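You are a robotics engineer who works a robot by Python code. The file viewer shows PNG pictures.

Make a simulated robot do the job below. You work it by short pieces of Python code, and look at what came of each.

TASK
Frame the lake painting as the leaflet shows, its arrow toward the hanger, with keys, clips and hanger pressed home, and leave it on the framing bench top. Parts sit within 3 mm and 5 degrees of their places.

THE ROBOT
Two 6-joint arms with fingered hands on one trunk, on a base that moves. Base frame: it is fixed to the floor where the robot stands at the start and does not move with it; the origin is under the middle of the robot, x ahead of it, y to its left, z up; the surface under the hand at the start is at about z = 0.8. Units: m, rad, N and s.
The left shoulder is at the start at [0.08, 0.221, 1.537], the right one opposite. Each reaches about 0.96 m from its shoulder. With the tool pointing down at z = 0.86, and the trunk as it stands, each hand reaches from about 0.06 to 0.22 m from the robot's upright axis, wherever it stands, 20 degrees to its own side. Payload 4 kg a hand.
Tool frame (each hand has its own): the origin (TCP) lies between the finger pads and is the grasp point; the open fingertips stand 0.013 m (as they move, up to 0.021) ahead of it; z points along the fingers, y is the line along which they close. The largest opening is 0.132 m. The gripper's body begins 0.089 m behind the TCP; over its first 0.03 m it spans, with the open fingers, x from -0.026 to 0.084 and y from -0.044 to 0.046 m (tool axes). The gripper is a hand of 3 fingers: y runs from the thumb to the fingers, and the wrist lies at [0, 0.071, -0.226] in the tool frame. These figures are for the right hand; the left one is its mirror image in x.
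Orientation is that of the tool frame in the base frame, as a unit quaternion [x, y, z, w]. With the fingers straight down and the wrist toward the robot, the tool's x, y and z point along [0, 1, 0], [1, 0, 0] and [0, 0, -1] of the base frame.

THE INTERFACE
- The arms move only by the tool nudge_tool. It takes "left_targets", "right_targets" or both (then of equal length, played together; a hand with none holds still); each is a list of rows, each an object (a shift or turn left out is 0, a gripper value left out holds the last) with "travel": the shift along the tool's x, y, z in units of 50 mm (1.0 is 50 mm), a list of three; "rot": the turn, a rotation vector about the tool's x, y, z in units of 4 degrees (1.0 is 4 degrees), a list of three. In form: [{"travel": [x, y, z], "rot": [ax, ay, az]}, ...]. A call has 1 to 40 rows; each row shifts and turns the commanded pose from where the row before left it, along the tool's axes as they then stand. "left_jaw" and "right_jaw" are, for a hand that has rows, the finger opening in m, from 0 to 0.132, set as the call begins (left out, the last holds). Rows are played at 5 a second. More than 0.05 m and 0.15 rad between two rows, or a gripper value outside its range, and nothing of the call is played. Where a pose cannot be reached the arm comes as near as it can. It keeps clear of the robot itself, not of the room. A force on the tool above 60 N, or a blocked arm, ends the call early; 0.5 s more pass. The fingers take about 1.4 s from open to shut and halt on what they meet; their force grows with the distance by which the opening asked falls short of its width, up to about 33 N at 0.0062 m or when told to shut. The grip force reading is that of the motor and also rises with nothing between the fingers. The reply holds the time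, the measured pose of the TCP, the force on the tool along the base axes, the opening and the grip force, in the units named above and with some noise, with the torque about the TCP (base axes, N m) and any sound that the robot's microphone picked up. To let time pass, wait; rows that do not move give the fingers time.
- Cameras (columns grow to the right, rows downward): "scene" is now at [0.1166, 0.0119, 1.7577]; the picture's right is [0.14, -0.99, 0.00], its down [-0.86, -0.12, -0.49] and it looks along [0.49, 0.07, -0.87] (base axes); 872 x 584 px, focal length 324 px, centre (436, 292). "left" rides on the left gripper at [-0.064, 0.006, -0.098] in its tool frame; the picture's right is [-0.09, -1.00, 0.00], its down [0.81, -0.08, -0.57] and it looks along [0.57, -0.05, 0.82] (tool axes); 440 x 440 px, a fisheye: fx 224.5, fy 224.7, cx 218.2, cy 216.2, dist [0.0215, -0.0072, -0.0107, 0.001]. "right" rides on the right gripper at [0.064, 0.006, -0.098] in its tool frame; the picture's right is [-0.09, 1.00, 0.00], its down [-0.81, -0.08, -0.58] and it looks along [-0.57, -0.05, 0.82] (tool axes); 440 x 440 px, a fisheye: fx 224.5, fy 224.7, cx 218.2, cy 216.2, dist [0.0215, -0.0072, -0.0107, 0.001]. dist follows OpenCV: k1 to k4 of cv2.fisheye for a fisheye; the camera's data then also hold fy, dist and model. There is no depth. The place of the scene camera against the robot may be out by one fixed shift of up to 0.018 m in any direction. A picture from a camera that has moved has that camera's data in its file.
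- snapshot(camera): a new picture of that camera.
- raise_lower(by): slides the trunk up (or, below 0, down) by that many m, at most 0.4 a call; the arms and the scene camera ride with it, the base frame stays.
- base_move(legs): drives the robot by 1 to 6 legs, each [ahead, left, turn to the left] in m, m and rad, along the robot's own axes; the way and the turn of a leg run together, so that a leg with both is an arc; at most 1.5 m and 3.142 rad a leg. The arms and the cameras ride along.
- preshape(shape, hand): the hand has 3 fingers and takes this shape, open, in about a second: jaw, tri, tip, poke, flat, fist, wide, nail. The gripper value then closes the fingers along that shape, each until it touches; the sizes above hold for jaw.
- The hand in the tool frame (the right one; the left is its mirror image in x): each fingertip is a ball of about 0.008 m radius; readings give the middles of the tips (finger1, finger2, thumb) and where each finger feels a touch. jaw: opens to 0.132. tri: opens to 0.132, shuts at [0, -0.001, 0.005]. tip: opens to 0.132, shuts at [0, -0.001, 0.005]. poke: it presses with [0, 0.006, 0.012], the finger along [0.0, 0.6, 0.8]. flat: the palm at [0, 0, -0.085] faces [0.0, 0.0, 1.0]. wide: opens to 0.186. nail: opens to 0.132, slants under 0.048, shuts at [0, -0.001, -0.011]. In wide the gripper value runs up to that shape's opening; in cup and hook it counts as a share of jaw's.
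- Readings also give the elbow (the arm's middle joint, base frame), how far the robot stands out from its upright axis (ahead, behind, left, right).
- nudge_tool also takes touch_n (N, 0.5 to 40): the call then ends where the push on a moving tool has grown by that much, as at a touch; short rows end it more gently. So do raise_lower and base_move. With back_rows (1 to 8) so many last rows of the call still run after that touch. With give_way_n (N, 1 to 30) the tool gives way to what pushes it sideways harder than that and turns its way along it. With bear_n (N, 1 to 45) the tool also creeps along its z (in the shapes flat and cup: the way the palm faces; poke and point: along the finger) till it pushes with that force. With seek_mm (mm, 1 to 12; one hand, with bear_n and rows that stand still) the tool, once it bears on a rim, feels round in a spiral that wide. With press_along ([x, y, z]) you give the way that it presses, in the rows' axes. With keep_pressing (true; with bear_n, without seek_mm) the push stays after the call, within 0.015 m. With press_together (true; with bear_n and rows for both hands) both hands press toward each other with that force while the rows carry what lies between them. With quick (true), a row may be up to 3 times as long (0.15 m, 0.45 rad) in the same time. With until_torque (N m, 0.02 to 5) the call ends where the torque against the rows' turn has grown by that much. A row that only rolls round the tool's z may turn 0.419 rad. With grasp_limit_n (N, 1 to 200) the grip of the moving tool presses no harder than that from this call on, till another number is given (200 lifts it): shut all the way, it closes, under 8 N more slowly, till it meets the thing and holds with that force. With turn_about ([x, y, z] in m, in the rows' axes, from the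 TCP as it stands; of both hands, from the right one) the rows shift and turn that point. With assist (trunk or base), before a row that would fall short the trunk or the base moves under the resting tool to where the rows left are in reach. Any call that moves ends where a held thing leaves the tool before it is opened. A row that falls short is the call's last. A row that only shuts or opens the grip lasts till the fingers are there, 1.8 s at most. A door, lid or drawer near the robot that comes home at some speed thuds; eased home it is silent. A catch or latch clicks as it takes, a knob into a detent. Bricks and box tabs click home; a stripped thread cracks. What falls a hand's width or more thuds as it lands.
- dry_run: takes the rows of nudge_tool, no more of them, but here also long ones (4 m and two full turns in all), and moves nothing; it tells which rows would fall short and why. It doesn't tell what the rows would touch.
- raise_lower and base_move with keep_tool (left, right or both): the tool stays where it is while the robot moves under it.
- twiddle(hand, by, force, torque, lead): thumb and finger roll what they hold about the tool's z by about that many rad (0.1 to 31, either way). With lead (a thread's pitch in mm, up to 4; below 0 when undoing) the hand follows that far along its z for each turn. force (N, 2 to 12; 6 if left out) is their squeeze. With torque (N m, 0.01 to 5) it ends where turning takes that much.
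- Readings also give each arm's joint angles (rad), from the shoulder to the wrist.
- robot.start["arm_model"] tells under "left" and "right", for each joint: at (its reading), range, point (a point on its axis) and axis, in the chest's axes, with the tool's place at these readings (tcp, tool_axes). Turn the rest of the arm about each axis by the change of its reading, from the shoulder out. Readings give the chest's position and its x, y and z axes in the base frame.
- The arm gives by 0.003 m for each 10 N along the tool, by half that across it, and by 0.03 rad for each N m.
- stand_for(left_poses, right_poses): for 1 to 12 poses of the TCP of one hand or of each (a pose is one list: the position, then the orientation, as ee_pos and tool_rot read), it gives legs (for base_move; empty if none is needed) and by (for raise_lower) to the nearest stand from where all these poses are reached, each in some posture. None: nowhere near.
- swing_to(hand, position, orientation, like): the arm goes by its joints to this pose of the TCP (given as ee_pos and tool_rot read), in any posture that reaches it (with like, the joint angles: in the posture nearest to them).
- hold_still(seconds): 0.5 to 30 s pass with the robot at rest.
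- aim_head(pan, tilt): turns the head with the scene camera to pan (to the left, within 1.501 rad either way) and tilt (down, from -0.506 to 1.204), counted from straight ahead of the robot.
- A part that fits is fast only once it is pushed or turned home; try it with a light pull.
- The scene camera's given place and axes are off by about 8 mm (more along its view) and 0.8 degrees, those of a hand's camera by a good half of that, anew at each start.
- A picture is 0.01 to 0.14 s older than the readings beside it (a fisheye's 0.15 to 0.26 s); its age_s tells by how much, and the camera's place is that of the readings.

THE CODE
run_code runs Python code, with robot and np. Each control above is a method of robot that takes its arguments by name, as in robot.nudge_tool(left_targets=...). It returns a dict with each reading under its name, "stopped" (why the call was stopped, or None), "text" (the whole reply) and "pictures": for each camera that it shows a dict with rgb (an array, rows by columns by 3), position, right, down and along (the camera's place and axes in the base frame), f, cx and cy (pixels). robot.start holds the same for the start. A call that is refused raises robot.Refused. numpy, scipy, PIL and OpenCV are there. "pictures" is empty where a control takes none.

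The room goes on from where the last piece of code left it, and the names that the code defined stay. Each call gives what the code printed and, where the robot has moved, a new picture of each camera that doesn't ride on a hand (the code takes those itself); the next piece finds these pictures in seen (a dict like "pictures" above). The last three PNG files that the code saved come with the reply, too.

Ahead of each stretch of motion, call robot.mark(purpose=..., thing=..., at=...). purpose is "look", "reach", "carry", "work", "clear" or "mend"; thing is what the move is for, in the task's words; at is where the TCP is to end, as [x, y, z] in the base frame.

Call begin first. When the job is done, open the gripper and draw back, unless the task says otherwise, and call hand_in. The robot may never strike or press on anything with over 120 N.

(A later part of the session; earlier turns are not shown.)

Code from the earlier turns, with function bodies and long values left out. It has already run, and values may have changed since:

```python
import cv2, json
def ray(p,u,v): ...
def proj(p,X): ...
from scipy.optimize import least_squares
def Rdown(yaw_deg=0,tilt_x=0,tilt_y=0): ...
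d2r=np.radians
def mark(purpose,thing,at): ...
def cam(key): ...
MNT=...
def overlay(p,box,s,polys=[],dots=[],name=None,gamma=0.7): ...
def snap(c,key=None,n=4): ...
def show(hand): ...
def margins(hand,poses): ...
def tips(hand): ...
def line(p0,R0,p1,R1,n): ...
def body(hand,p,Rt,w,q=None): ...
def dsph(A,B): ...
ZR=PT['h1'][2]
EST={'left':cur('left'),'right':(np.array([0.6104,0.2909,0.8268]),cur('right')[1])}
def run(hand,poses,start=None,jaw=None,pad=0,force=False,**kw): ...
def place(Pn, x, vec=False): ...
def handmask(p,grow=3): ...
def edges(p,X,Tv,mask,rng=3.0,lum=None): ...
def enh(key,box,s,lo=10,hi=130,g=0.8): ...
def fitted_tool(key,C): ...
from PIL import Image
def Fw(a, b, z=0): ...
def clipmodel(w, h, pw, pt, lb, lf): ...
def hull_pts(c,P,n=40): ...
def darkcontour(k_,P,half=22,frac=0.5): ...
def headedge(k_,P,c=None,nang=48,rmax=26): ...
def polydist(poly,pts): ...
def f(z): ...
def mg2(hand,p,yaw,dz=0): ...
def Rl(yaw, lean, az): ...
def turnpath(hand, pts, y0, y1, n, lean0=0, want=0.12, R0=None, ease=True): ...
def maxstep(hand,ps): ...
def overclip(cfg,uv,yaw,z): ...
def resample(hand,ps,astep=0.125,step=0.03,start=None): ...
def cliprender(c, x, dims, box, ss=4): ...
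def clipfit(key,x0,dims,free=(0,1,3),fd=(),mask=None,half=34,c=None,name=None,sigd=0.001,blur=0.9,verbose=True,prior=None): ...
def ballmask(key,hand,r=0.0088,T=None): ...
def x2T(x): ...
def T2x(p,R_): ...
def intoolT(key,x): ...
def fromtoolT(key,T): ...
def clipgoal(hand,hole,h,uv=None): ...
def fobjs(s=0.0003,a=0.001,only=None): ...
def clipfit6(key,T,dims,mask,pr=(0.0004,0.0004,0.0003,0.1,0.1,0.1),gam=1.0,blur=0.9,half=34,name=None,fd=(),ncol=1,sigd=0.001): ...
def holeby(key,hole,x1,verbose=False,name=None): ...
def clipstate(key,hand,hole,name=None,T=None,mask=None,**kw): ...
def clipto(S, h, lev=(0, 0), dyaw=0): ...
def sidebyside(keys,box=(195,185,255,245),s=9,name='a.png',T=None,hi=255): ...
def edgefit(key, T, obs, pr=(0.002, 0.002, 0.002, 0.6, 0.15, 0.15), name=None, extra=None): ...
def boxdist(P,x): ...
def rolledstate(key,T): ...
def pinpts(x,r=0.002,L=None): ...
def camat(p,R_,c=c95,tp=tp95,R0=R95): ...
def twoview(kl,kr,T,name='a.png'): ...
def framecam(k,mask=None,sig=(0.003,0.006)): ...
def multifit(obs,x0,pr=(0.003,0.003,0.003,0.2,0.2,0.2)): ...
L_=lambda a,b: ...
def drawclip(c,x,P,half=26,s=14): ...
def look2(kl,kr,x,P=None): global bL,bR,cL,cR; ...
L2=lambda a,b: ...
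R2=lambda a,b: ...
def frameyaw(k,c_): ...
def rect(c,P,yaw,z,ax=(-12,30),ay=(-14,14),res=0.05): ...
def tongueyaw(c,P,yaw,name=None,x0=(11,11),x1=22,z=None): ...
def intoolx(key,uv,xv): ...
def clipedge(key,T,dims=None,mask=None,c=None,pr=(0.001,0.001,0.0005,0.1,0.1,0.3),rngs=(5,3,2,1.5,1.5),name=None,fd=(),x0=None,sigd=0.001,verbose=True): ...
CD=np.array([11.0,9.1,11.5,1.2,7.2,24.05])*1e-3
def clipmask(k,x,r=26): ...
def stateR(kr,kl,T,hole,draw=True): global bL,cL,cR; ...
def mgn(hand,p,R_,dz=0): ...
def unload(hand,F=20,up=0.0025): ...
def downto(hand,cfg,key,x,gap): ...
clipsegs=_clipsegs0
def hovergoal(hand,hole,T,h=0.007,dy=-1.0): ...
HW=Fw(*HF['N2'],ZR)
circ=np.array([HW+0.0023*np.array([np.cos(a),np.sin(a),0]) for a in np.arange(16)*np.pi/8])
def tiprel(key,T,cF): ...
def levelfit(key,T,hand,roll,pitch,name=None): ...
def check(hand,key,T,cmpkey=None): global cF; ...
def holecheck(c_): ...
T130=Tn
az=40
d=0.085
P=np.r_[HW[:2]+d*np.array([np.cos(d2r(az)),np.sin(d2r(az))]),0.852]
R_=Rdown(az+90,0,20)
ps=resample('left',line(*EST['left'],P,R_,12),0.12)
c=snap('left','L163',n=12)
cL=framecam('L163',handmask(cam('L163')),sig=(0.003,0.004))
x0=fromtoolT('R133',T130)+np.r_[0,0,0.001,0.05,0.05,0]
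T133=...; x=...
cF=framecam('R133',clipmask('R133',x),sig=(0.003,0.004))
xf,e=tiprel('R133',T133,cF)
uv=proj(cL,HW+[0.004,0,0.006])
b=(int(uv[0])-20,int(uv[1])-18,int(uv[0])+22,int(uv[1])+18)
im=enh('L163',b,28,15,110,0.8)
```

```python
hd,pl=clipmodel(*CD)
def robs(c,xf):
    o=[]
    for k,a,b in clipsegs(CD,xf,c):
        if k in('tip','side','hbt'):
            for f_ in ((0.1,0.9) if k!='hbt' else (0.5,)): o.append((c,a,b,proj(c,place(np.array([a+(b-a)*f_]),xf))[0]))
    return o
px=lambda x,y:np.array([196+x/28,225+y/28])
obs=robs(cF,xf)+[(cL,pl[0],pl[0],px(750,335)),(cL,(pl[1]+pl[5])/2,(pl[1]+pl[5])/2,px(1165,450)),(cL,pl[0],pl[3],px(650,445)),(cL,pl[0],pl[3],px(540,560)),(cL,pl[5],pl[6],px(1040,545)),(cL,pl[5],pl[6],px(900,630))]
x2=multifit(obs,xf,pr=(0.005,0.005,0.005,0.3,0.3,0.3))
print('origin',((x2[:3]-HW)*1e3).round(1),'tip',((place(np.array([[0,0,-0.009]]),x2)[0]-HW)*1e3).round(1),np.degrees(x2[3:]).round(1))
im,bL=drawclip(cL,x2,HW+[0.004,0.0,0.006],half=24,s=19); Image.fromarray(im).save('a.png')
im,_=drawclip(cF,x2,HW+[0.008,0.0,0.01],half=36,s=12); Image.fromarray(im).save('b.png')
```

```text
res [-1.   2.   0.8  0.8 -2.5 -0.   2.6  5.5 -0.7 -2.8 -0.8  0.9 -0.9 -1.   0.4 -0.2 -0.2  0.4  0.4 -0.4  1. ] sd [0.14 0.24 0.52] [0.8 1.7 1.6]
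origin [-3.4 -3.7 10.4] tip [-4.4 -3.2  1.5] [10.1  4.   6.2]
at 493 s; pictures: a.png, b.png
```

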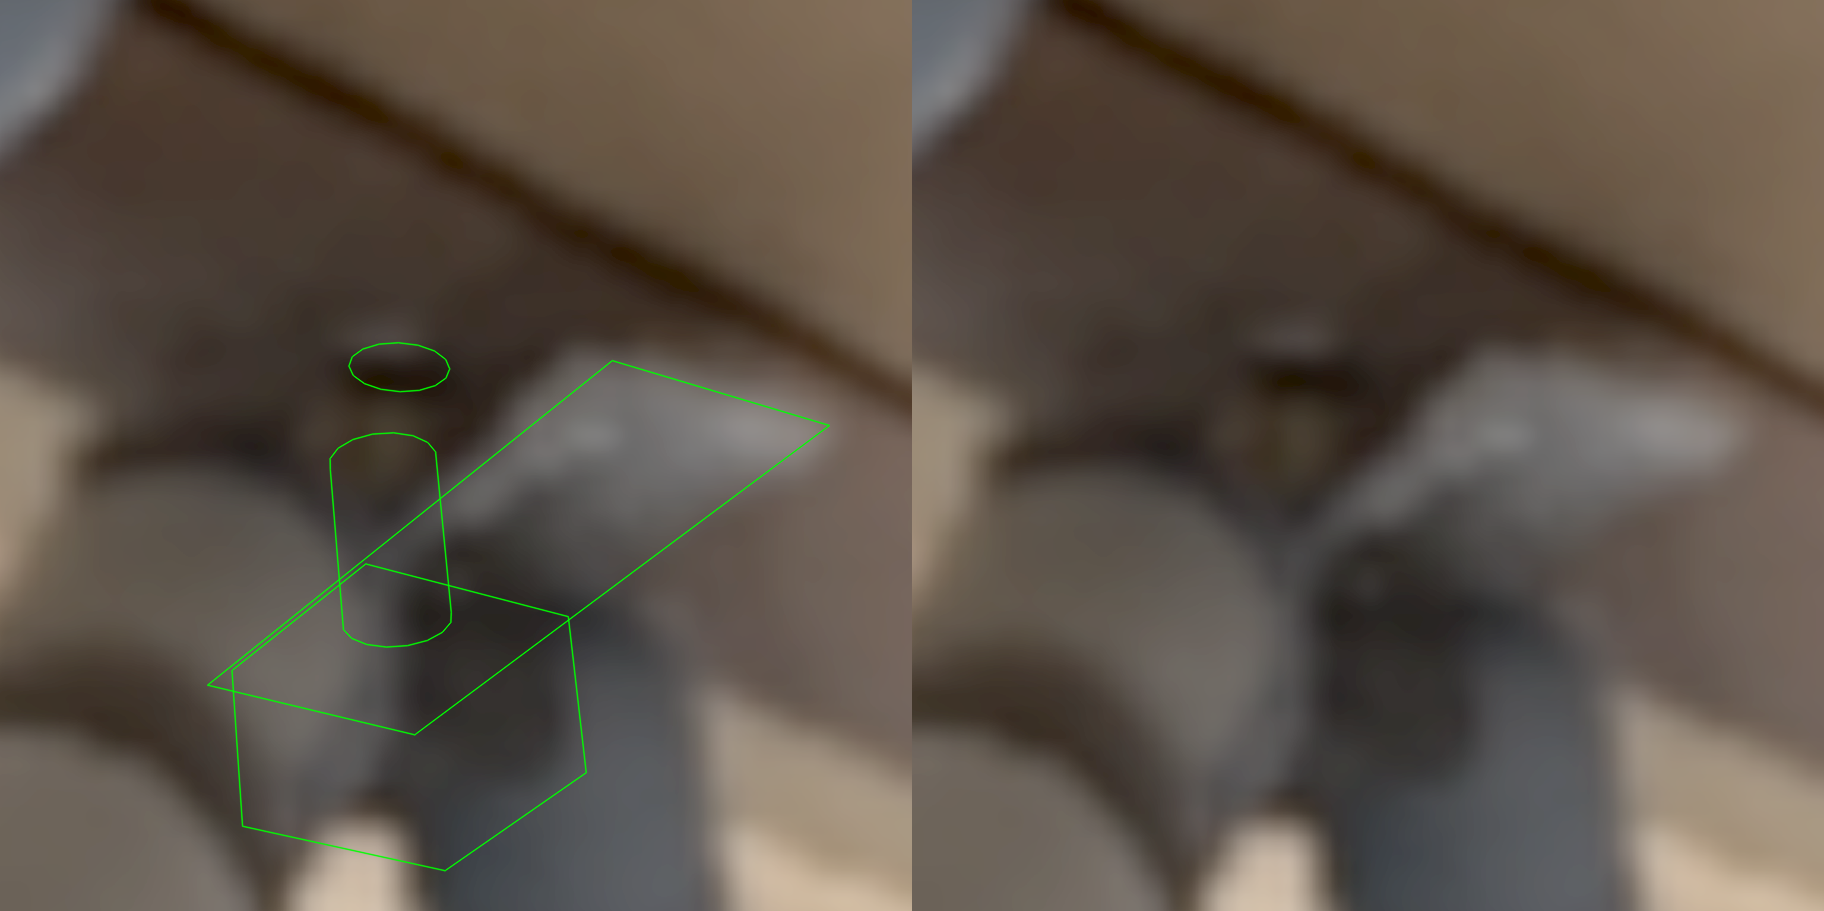

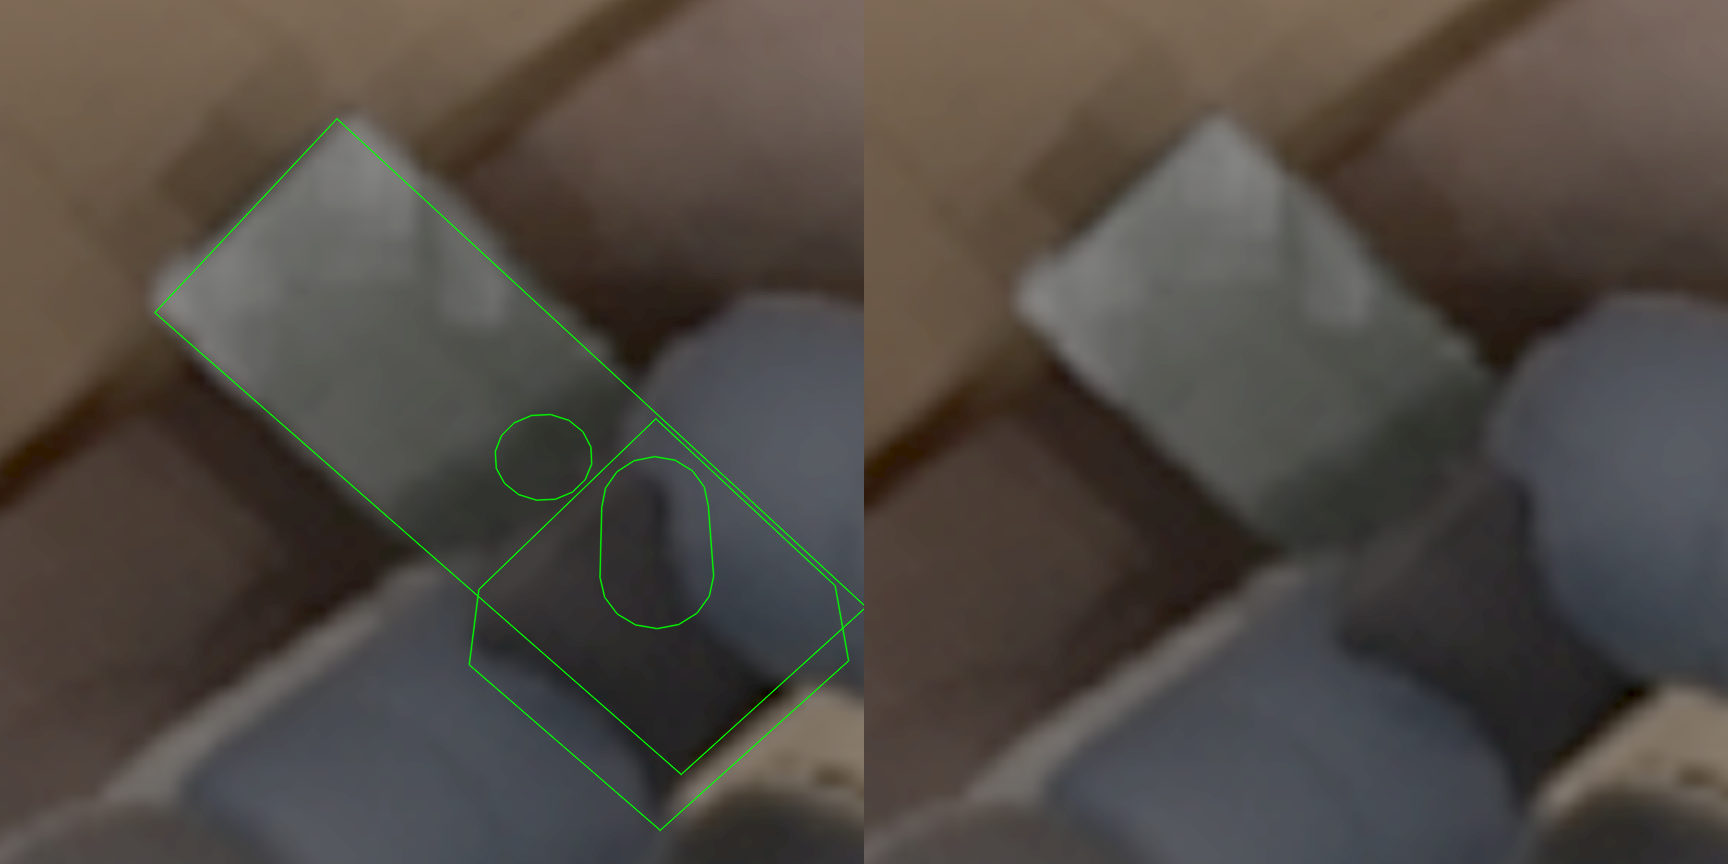

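```python
im,bR=drawclip(cF,x2,HW+[0.008,0.0,0.01],half=36,s=12)
pr_=lambda x,y:bR+np.array([x,y])/12
def tri2(c1,u1,c2,u2):
    d1=ray(c1,*u1); d2=ray(c2,*u2); d1=d1/np.linalg.norm(d1); d2=d2/np.linalg.norm(d2); A=np.c_[d1,-d2]; t=np.linalg.lstsq(A,c2['position']-c1['position'],rcond=None)[0]
    a=c1['position']+t[0]*d1; b=c2['position']+t[1]*d2; return a,b
for nm,u1,u2 in (('+v',pr_(143,292),px(750,335)),('-v',pr_(357,108),px(1165,450))):
    a,b=tri2(cF,u1,cL,u2); print(nm,((a-HW)*1e3).round(1),((b-HW)*1e3).round(1))
def ldir(c1,a1,b1,c2,a2,b2):
    n1=np.cross(ray(c1,*a1),ray(c1,*b1)); n2=np.cross(ray(c2,*a2),ray(c2,*b2)); d=np.cross(n1,n2); d/=np.linalg.norm(d); d*=np.sign(d[0]); return np.degrees([np.arctan2(d[1],d[0]),np.arcsin(d[2])]).round(1)
print('edge +v yaw,elev',ldir(cF,pr_(143,292),pr_(390,535),cL,px(750,335),px(540,560)))
print('edge -v yaw,elev',ldir(cF,pr_(357,108),pr_(625,370),cL,px(1165,460),px(900,630)))
tpf,Rtf=fitted_tool('R133',{'R133':cF}); print('tcp rel',((tpf-HW)*1e3).round(1))
balls=[tpf+Rtf@t for t in tips('right')]; print([((b-HW)*1e3).round(1) for b in balls])
polys=[]
for b in balls:
    d=b-cL['position']; d/=np.linalg.norm(d); e1=np.cross(d,[0,0,1]); e1/=np.linalg.norm(e1); e2=np.cross(d,e1); polys.append(proj(cL,np.array([b+0.008*(e1*np.cos(a)+e2*np.sin(a)) for a in np.linspace(0,6.28,30)])))
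polys+=[proj(cL,np.array([Fw(a,b,ZR) for a,b in np.linspace((-0.0663,0.0),(-0.0663,-0.0913),10)])),proj(cL,np.array([Fw(a,b,ZR) for a,b in np.linspace((-0.09375,0.0),(-0.09375,-0.11875),10)])),proj(cL,circ)]
overlay(cL,(170,190,280,280),11,polys=polys,dots=[proj(cL,Fw(-0.0359,-0.0165,ZR))],name='a.png',gamma=0.55)
```

```text
+v [20.   6.5  7.8] [18.2  7.5  8.7]
-v [21.  -6.   8.1] [21.5 -6.3  7.9]
edge +v yaw,elev [ 10.4 -15.4]
edge -v yaw,elev [ 7.6 -4.2]
tcp rel [-9.3 -0.7 16.2]
[array([ -2.8, -13. ,  11.4]), array([-21.8,   0.7,  13.1]), array([-5.5,  6.7, 12.7])]
at 493 s; pictures: a.png
```

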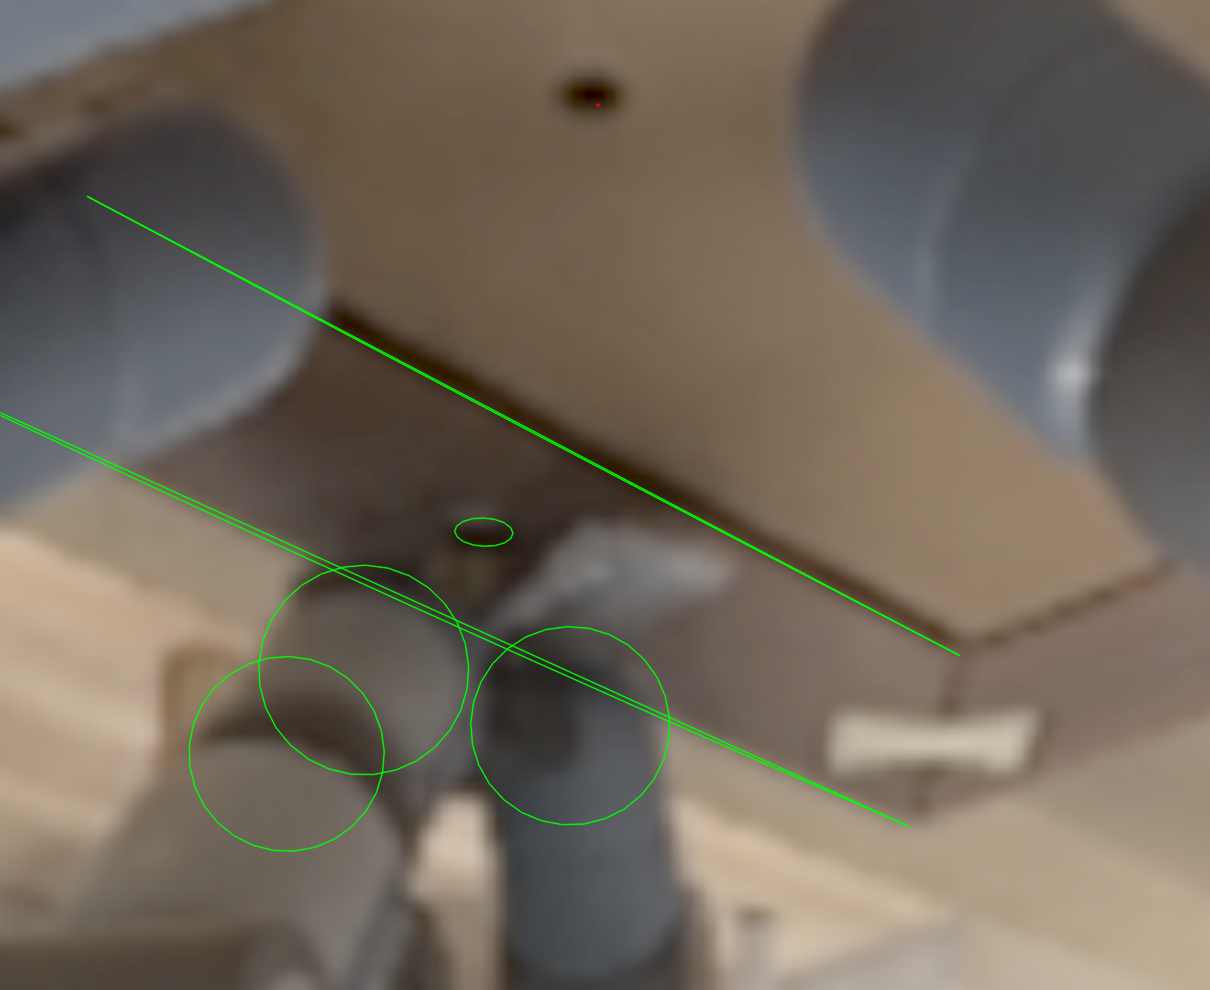

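```python
T133b=(lambda p,R_:(Rtf.T@(p-tpf),Rtf.T@R_))(*x2T(x2))
p,Rt=EST['right']
g=p+[0.0039,0.0027,0.0018]
mark('mend','clip',g)
r=run('right',[(p+[0,0,0.0018],Rt),(p+[0.002,0.0014,0.002],Rt),(g,Rt)],pad=3)
def look2(kr,kl,T,half=24,name='a.png'):
    global cF,cL,bL,xf
    snap('right',kr,n=6); snap('left',kl,n=12)
    cF=framecam(kr,clipmask(kr,fromtoolT(kr,T)),sig=(0.003,0.004)); xf,e=tiprel(kr,T,cF)
    tpf,Rtf=fitted_tool(kr,{kr:cF}); print('tcp rel',((tpf-HW)*1e3).round(1))
    im,bL=drawclip(cL:=framecam(kl,handmask(cam(kl)),sig=(0.003,0.004)),xf,HW+[0.004,0.0,0.006],half=half,s=19); Image.fromarray(im).save(name)
look2('R134','L164',T133b)
Image.fromarray(np.hstack([enh(k,(200,226,232,254),28,12,80,0.8) for k in ('L163','L164')])).save('b.png')
sidebyside(['R133','R134'],box=(170,140,250,235),s=9,name='c.png',T=T133b)
print(tips('right').round(4))
```

```text
t 493.9 stopped None rows 6 margin 0.25
  | right_touch: [[0.0105, 0.0052, 0.0052], -, [0.0031, -0.0054, 0.0029]]
right pos [0.4953 0.2662 0.8444] yaw -120.14 z [-0.0202 -0.0291 -0.9994] F [ 0.1 -0.1  0.1] T [-0.01  0.01 -0.02] w 0.0022 g 3.7 q [-0.75 -0.11  1.63  0.23 -0.9   2.76]
   fused [0.4954 0.2658 0.8439] err mm [-1.9 -0.6  0.4] deg [-0.07 -0.04  0.03]
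origin [ 0.4 -0.5 12.6] tip [-0.7 -0.   3.7] [10.1  3.9  6.3]
tcp rel [-5.5  2.6 18.4]
[[ 0.0118  0.0073  0.0049]
 [-0.0115  0.005   0.0034]
 [-0.0004 -0.0083  0.0032]]
at 494 s; pictures: scene, a.png, b.png, c.png
```

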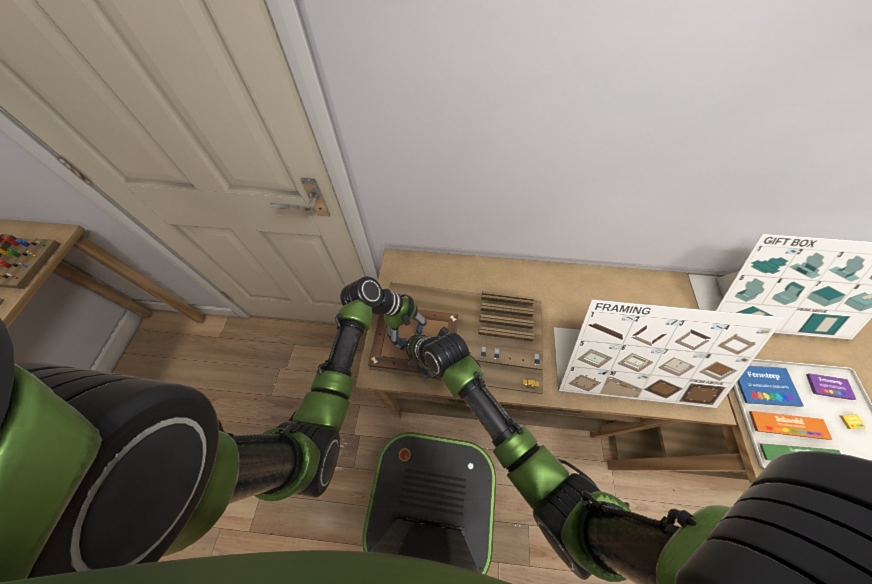

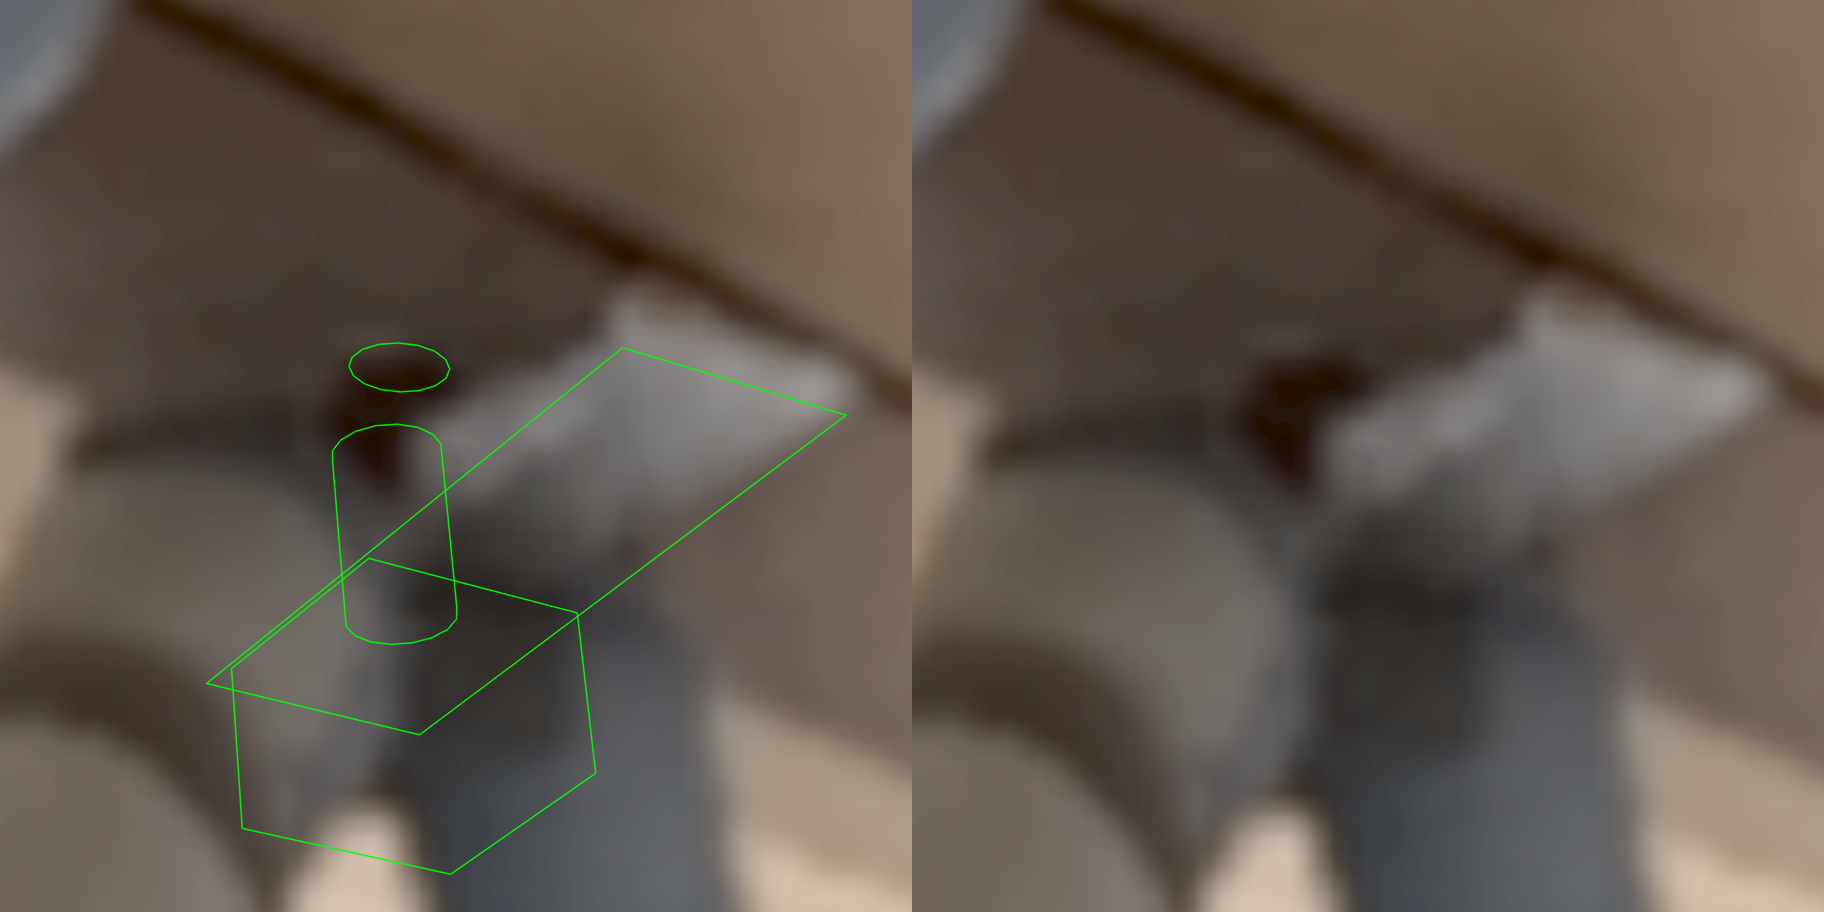

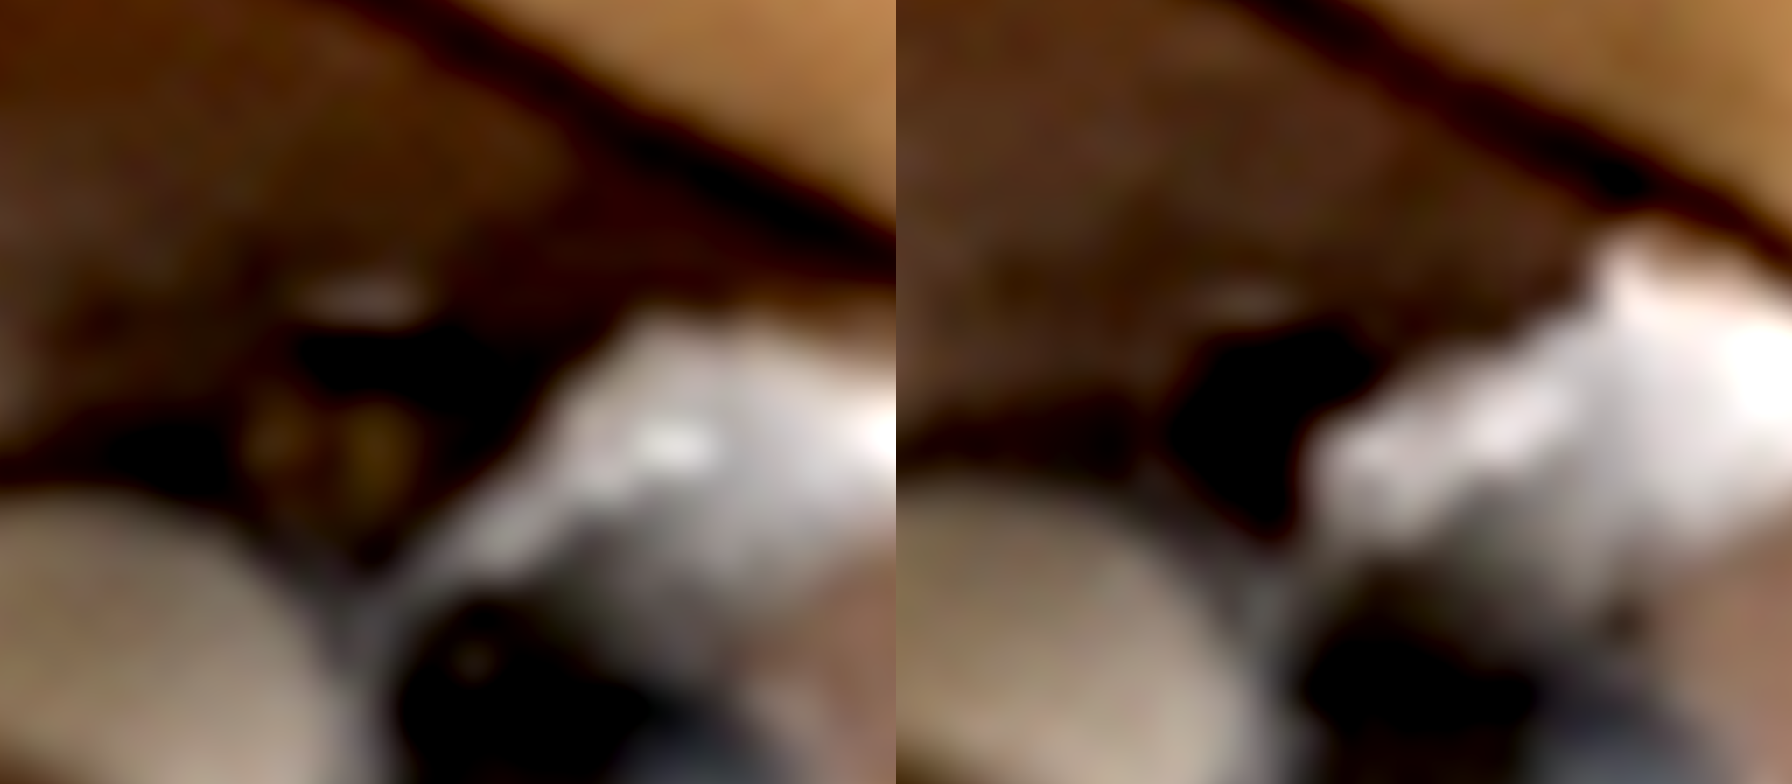

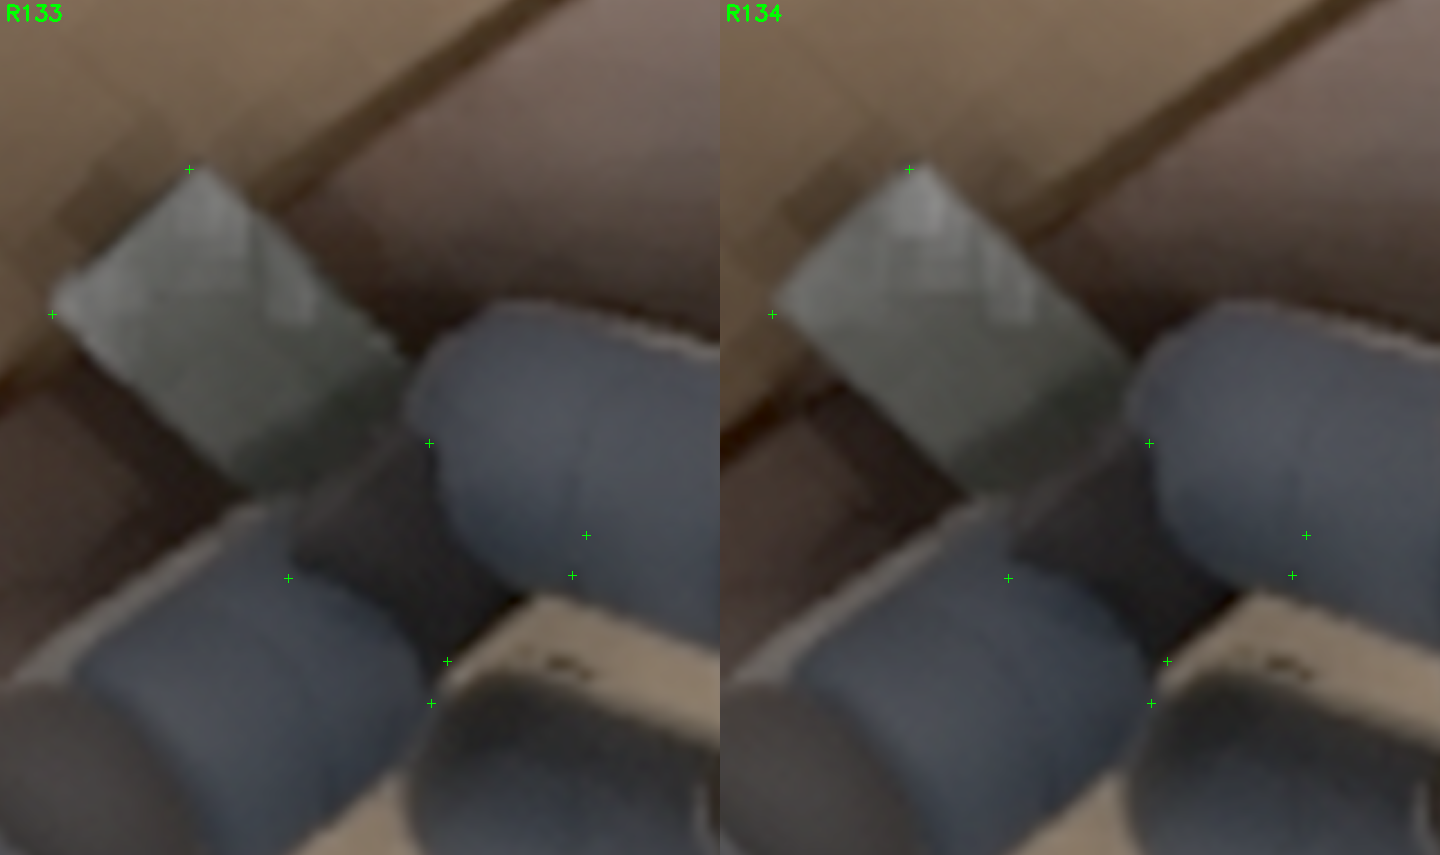

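```python
def twofit(views,x0,pr=(0.003,0.003,0.003,0.15,0.15,0.15),rngs=(4,3,2,2),name='a.png',extra=[]):
    # views: (camera, mask, sigma px, scale, half, kinds)
    x=x0.copy(); pr=np.array(pr)
    for rng in rngs:
        O=[]
        for c,mask,sg,s,half,kinds in views:
            P,Tv,K=[],[],[]
            for k,a,b in clipsegs(CD,x,c):
                if k not in kinds: continue
                for f_ in np.linspace(0.12,0.88,{'side':12,'tip':7}.get(k,6)): P.append(a+(b-a)*f_); Tv.append((b-a)/np.linalg.norm(b-a)); K.append(k)
            P,Tv,K=np.array(P),np.array(Tv),np.array(K); q,nr,g,ok=edges(c,place(P,x),place(Tv,x,True),mask,rng)
            uv=proj(c,place(P,x)); ins=polydist(hull_pts(c,place(clipmodel(*CD)[0],x)),uv)<0.8; ok&=~(ins&np.isin(K,('side','tip')))
            qi=np.clip(np.round(q).astype(int),0,439); ok&=~mask[qi[:,1],qi[:,0]]; O.append((c,P[ok],q[ok],nr[ok],sg))
        def f(z):
            xx=x0+z; r=np.concatenate([((proj(c,place(P,xx))-q)*nr).sum(1)/sg for c,P,q,nr,sg in O]); r=np.sign(r)*np.sqrt(2*1.2**2*np.log1p(0.5*(r/1.2)**2)+1e-18)
            return np.r_[r*0.6,z/pr,np.concatenate([np.atleast_1d(e(xx)) for e in extra]) if extra else []]
        sol=least_squares(f,x-x0,x_scale=[1e-3]*3+[0.05]*3); x=x0+sol.x
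    sd=np.sqrt(np.diag(np.linalg.inv(sol.jac.T@sol.jac)))
    print('origin',((x[:3]-HW)*1e3).round(1),'tip',((place(np.array([[0,0,-0.009]]),x)[0]-HW)*1e3).round(1),np.degrees(x[3:]).round(1),'sd',(sd[:3]*1e3).round(1),np.degrees(sd[3:]).round(1),'cost %.1f'%sol.cost,[len(o[1]) for o in O])
    if name:
        ims=[]; hd,pl=clipmodel(*CD)
        for (c,mask,sg,s,half,kinds),o in zip(views,O):
            uv=proj(c,place(np.array([[0.007,0,0.0]]),x))[0]; box=(uv[0]-half,uv[1]-half,uv[0]+half,uv[1]+half)
            ims.append(cv2.resize(overlay(c,box,s,polys=[proj(c,circ),hull_pts(c,pinpts(x,0.0025,0.009)),hull_pts(c,place(pl,x)),hull_pts(c,place(hd,x))],dots=[o[2]],gamma=0.55),(900,900)))
        Image.fromarray(np.hstack(ims)).save(name)
    return x
def ballmaskW(c,balls,r=0.0085):
    Y_,X_=np.mgrid[:440,:440]; m=np.zeros((440,440),bool)
    for P in balls:
        uv=proj(c,P); m|=np.hypot(X_-uv[0],Y_-uv[1])<c['f']*r/np.linalg.norm(P-c['position'])
    return m
tpf,Rtf=fitted_tool('R134',{'R134':cF}); balls=[tpf+Rtf@t for t in tips('right')]
V=[(cF,ballmask('R134','right'),0.4,12,38,('tip','side','hbt','hft')),(cL,ballmaskW(cL,[balls[2],balls[0]]),0.6,19,24,('tip','side'))]
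x3=twofit(V,xf+np.r_[0,0,-0.0023,-0.05,0,0])
x4=twofit(V,xf+np.r_[0,0,-0.003,-0.1,0.05,-0.1],name='b.png')
```

```text
origin [ 0.5  0.6 10.7] tip [-0.2  1.7  1.8] [7.  7.1 3.5] sd [0.1 0.4 0.7] [1.2 2.2 2.1] cost 8.7 [35, 28]
origin [ 0.4  0.7 10.4] tip [-0.1  1.8  1.5] [6.6 7.2 2.7] sd [0.1 0.4 0.6] [1.2 2.2 2. ] cost 8.7 [35, 28]
at 494 s; pictures: a.png, b.png
```

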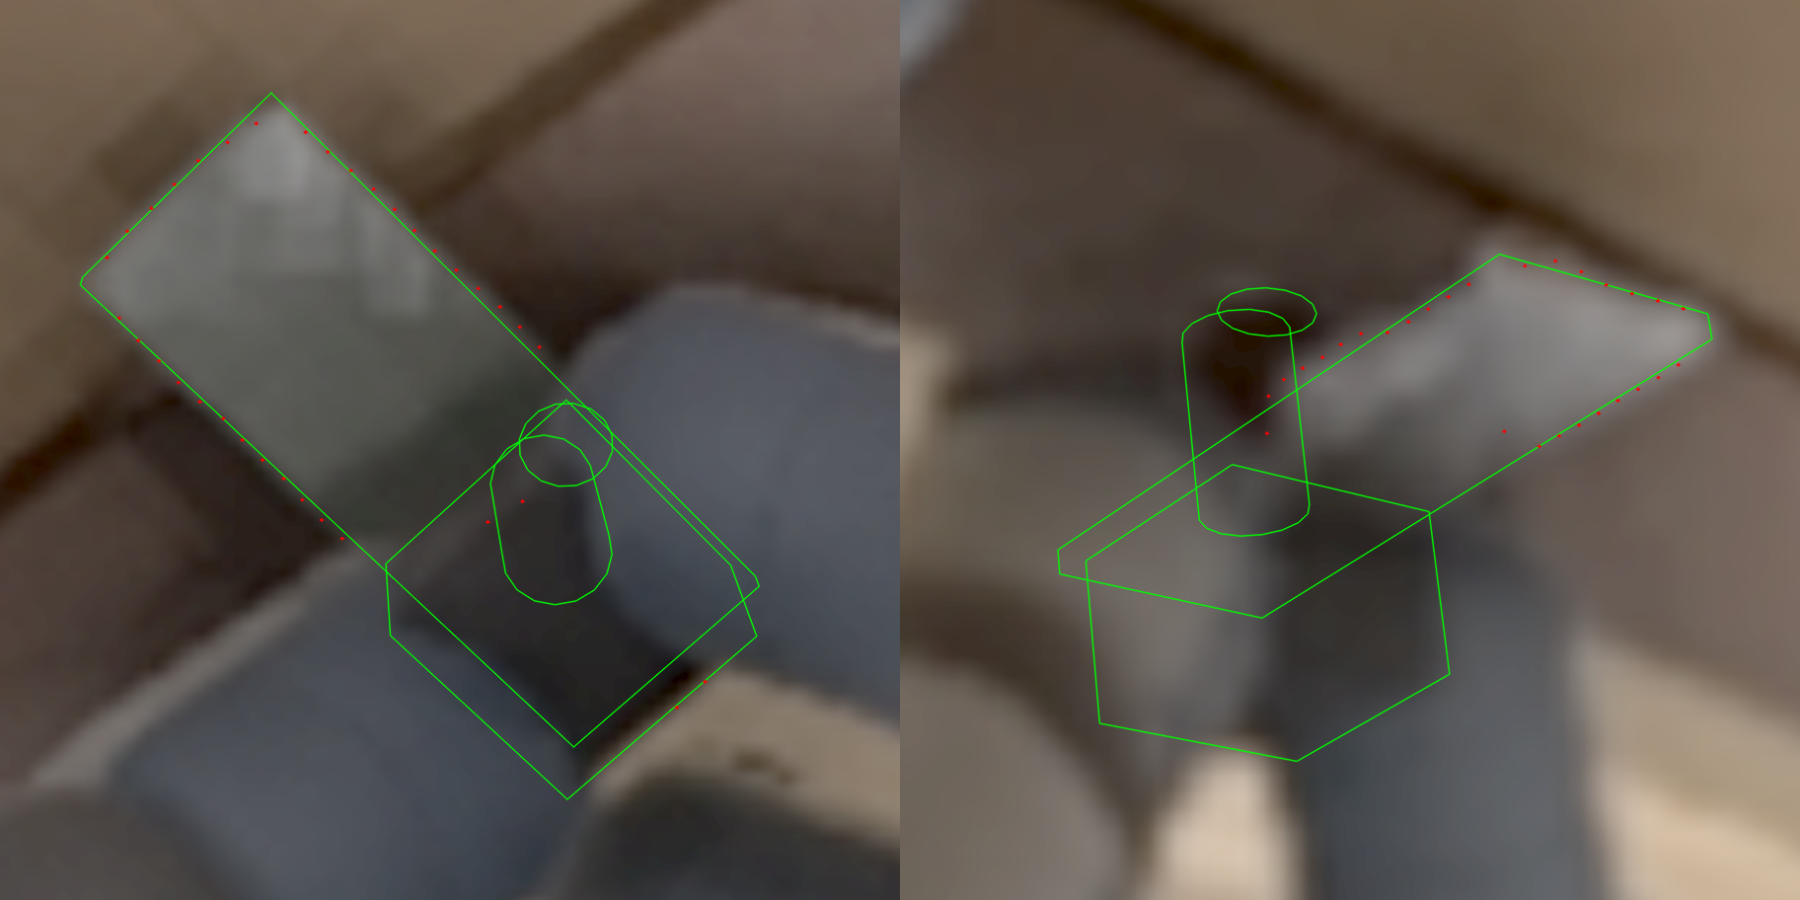

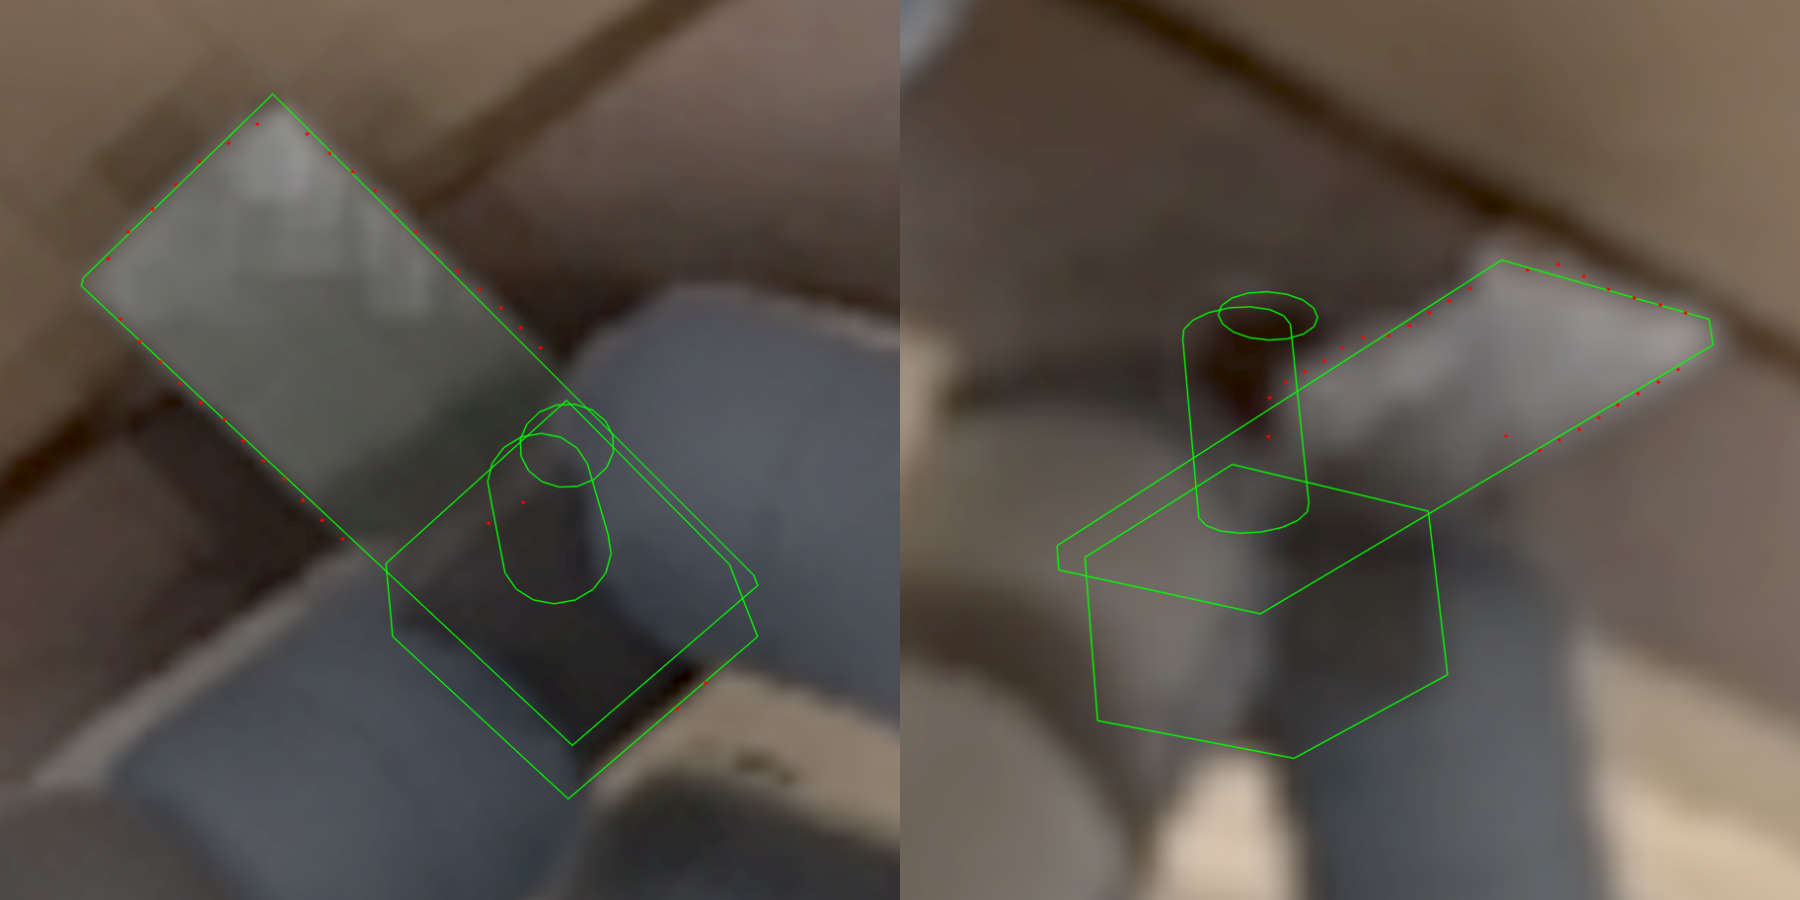

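```python
def toT(key,c_,x):
    tpf,Rtf=fitted_tool(key,{key:c_}); p,R_=x2T(x); return Rtf.T@(p-tpf),Rtf.T@R_
T134=toT('R134',cF,x3)
p,Rt=EST['right']
g=p+[0.0004,-0.0014,-0.0005]
mark('carry','clip',g)
r=run('right',[(p+[0.0004,-0.0014,0],Rt),(g,Rt)],pad=3)
def look2(kr,kl,T,name='a.png',pr=(0.002,0.002,0.002,0.1,0.1,0.1)):
    global cF,cL,xf
    snap('right',kr,n=6); snap('left',kl,n=10)
    cF=framecam(kr,clipmask(kr,fromtoolT(kr,T)),sig=(0.003,0.004)); xf,e=tiprel(kr,T,cF)
    tpf,Rtf=fitted_tool(kr,{kr:cF}); print('tcp rel',((tpf-HW)*1e3).round(1)); balls=[tpf+Rtf@t for t in tips('right')]
    cL=framecam(kl,handmask(cam(kl)),sig=(0.003,0.004))
    V=[(cF,ballmask(kr,'right'),0.4,12,38,('tip','side','hbt','hft')),(cL,ballmaskW(cL,[balls[2],balls[0]]),0.6,19,24,('tip','side'))]
    x=twofit(V,xf,pr=pr,name=name); return x,toT(kr,cF,x)
x5,T135=look2('R135','L165',T134)
holecheck(cF)
Image.fromarray(np.hstack([enh(k,(200,226,232,254),28,8,70,0.8) for k in ('L164','L165')])).save('b.png')
```

```text
t 495.0 stopped None rows 5 margin 0.256
  | right_touch: [[0.0105, 0.006, 0.004], -, [0.0026, -0.0052, 0.0027]]
right pos [0.4975 0.2652 0.8431] yaw -120.14 z [-0.0202 -0.0291 -0.9994] F [ 0.8  0.  -0.2] T [-0.03  0.02 -0.01] w 0.0025 g 4.2 q [-0.75 -0.11  1.63  0.24 -0.9   2.76]
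   fused [0.4971 0.2648 0.8425] err mm [-0.5 -0.1 -0.5] deg [-0.01 -0.03 -0.06]
origin [ 1.6 -0.9 10.4] tip [0.9 0.1 1.4] [7.1 7.  3.6]
tcp rel [-4.4  1.  18. ]
origin [ 1.6 -1.1 10.3] tip [ 1.2 -0.2  1.4] [7.2 6.1 2.2] sd [0.1 0.3 0.6] [1.1 2.  1.8] cost 4.1 [32, 28]
['H1 [0.1 0.5]', 'H2 [-0.1  0.6]']
at 495 s; pictures: scene, a.png, b.png
```

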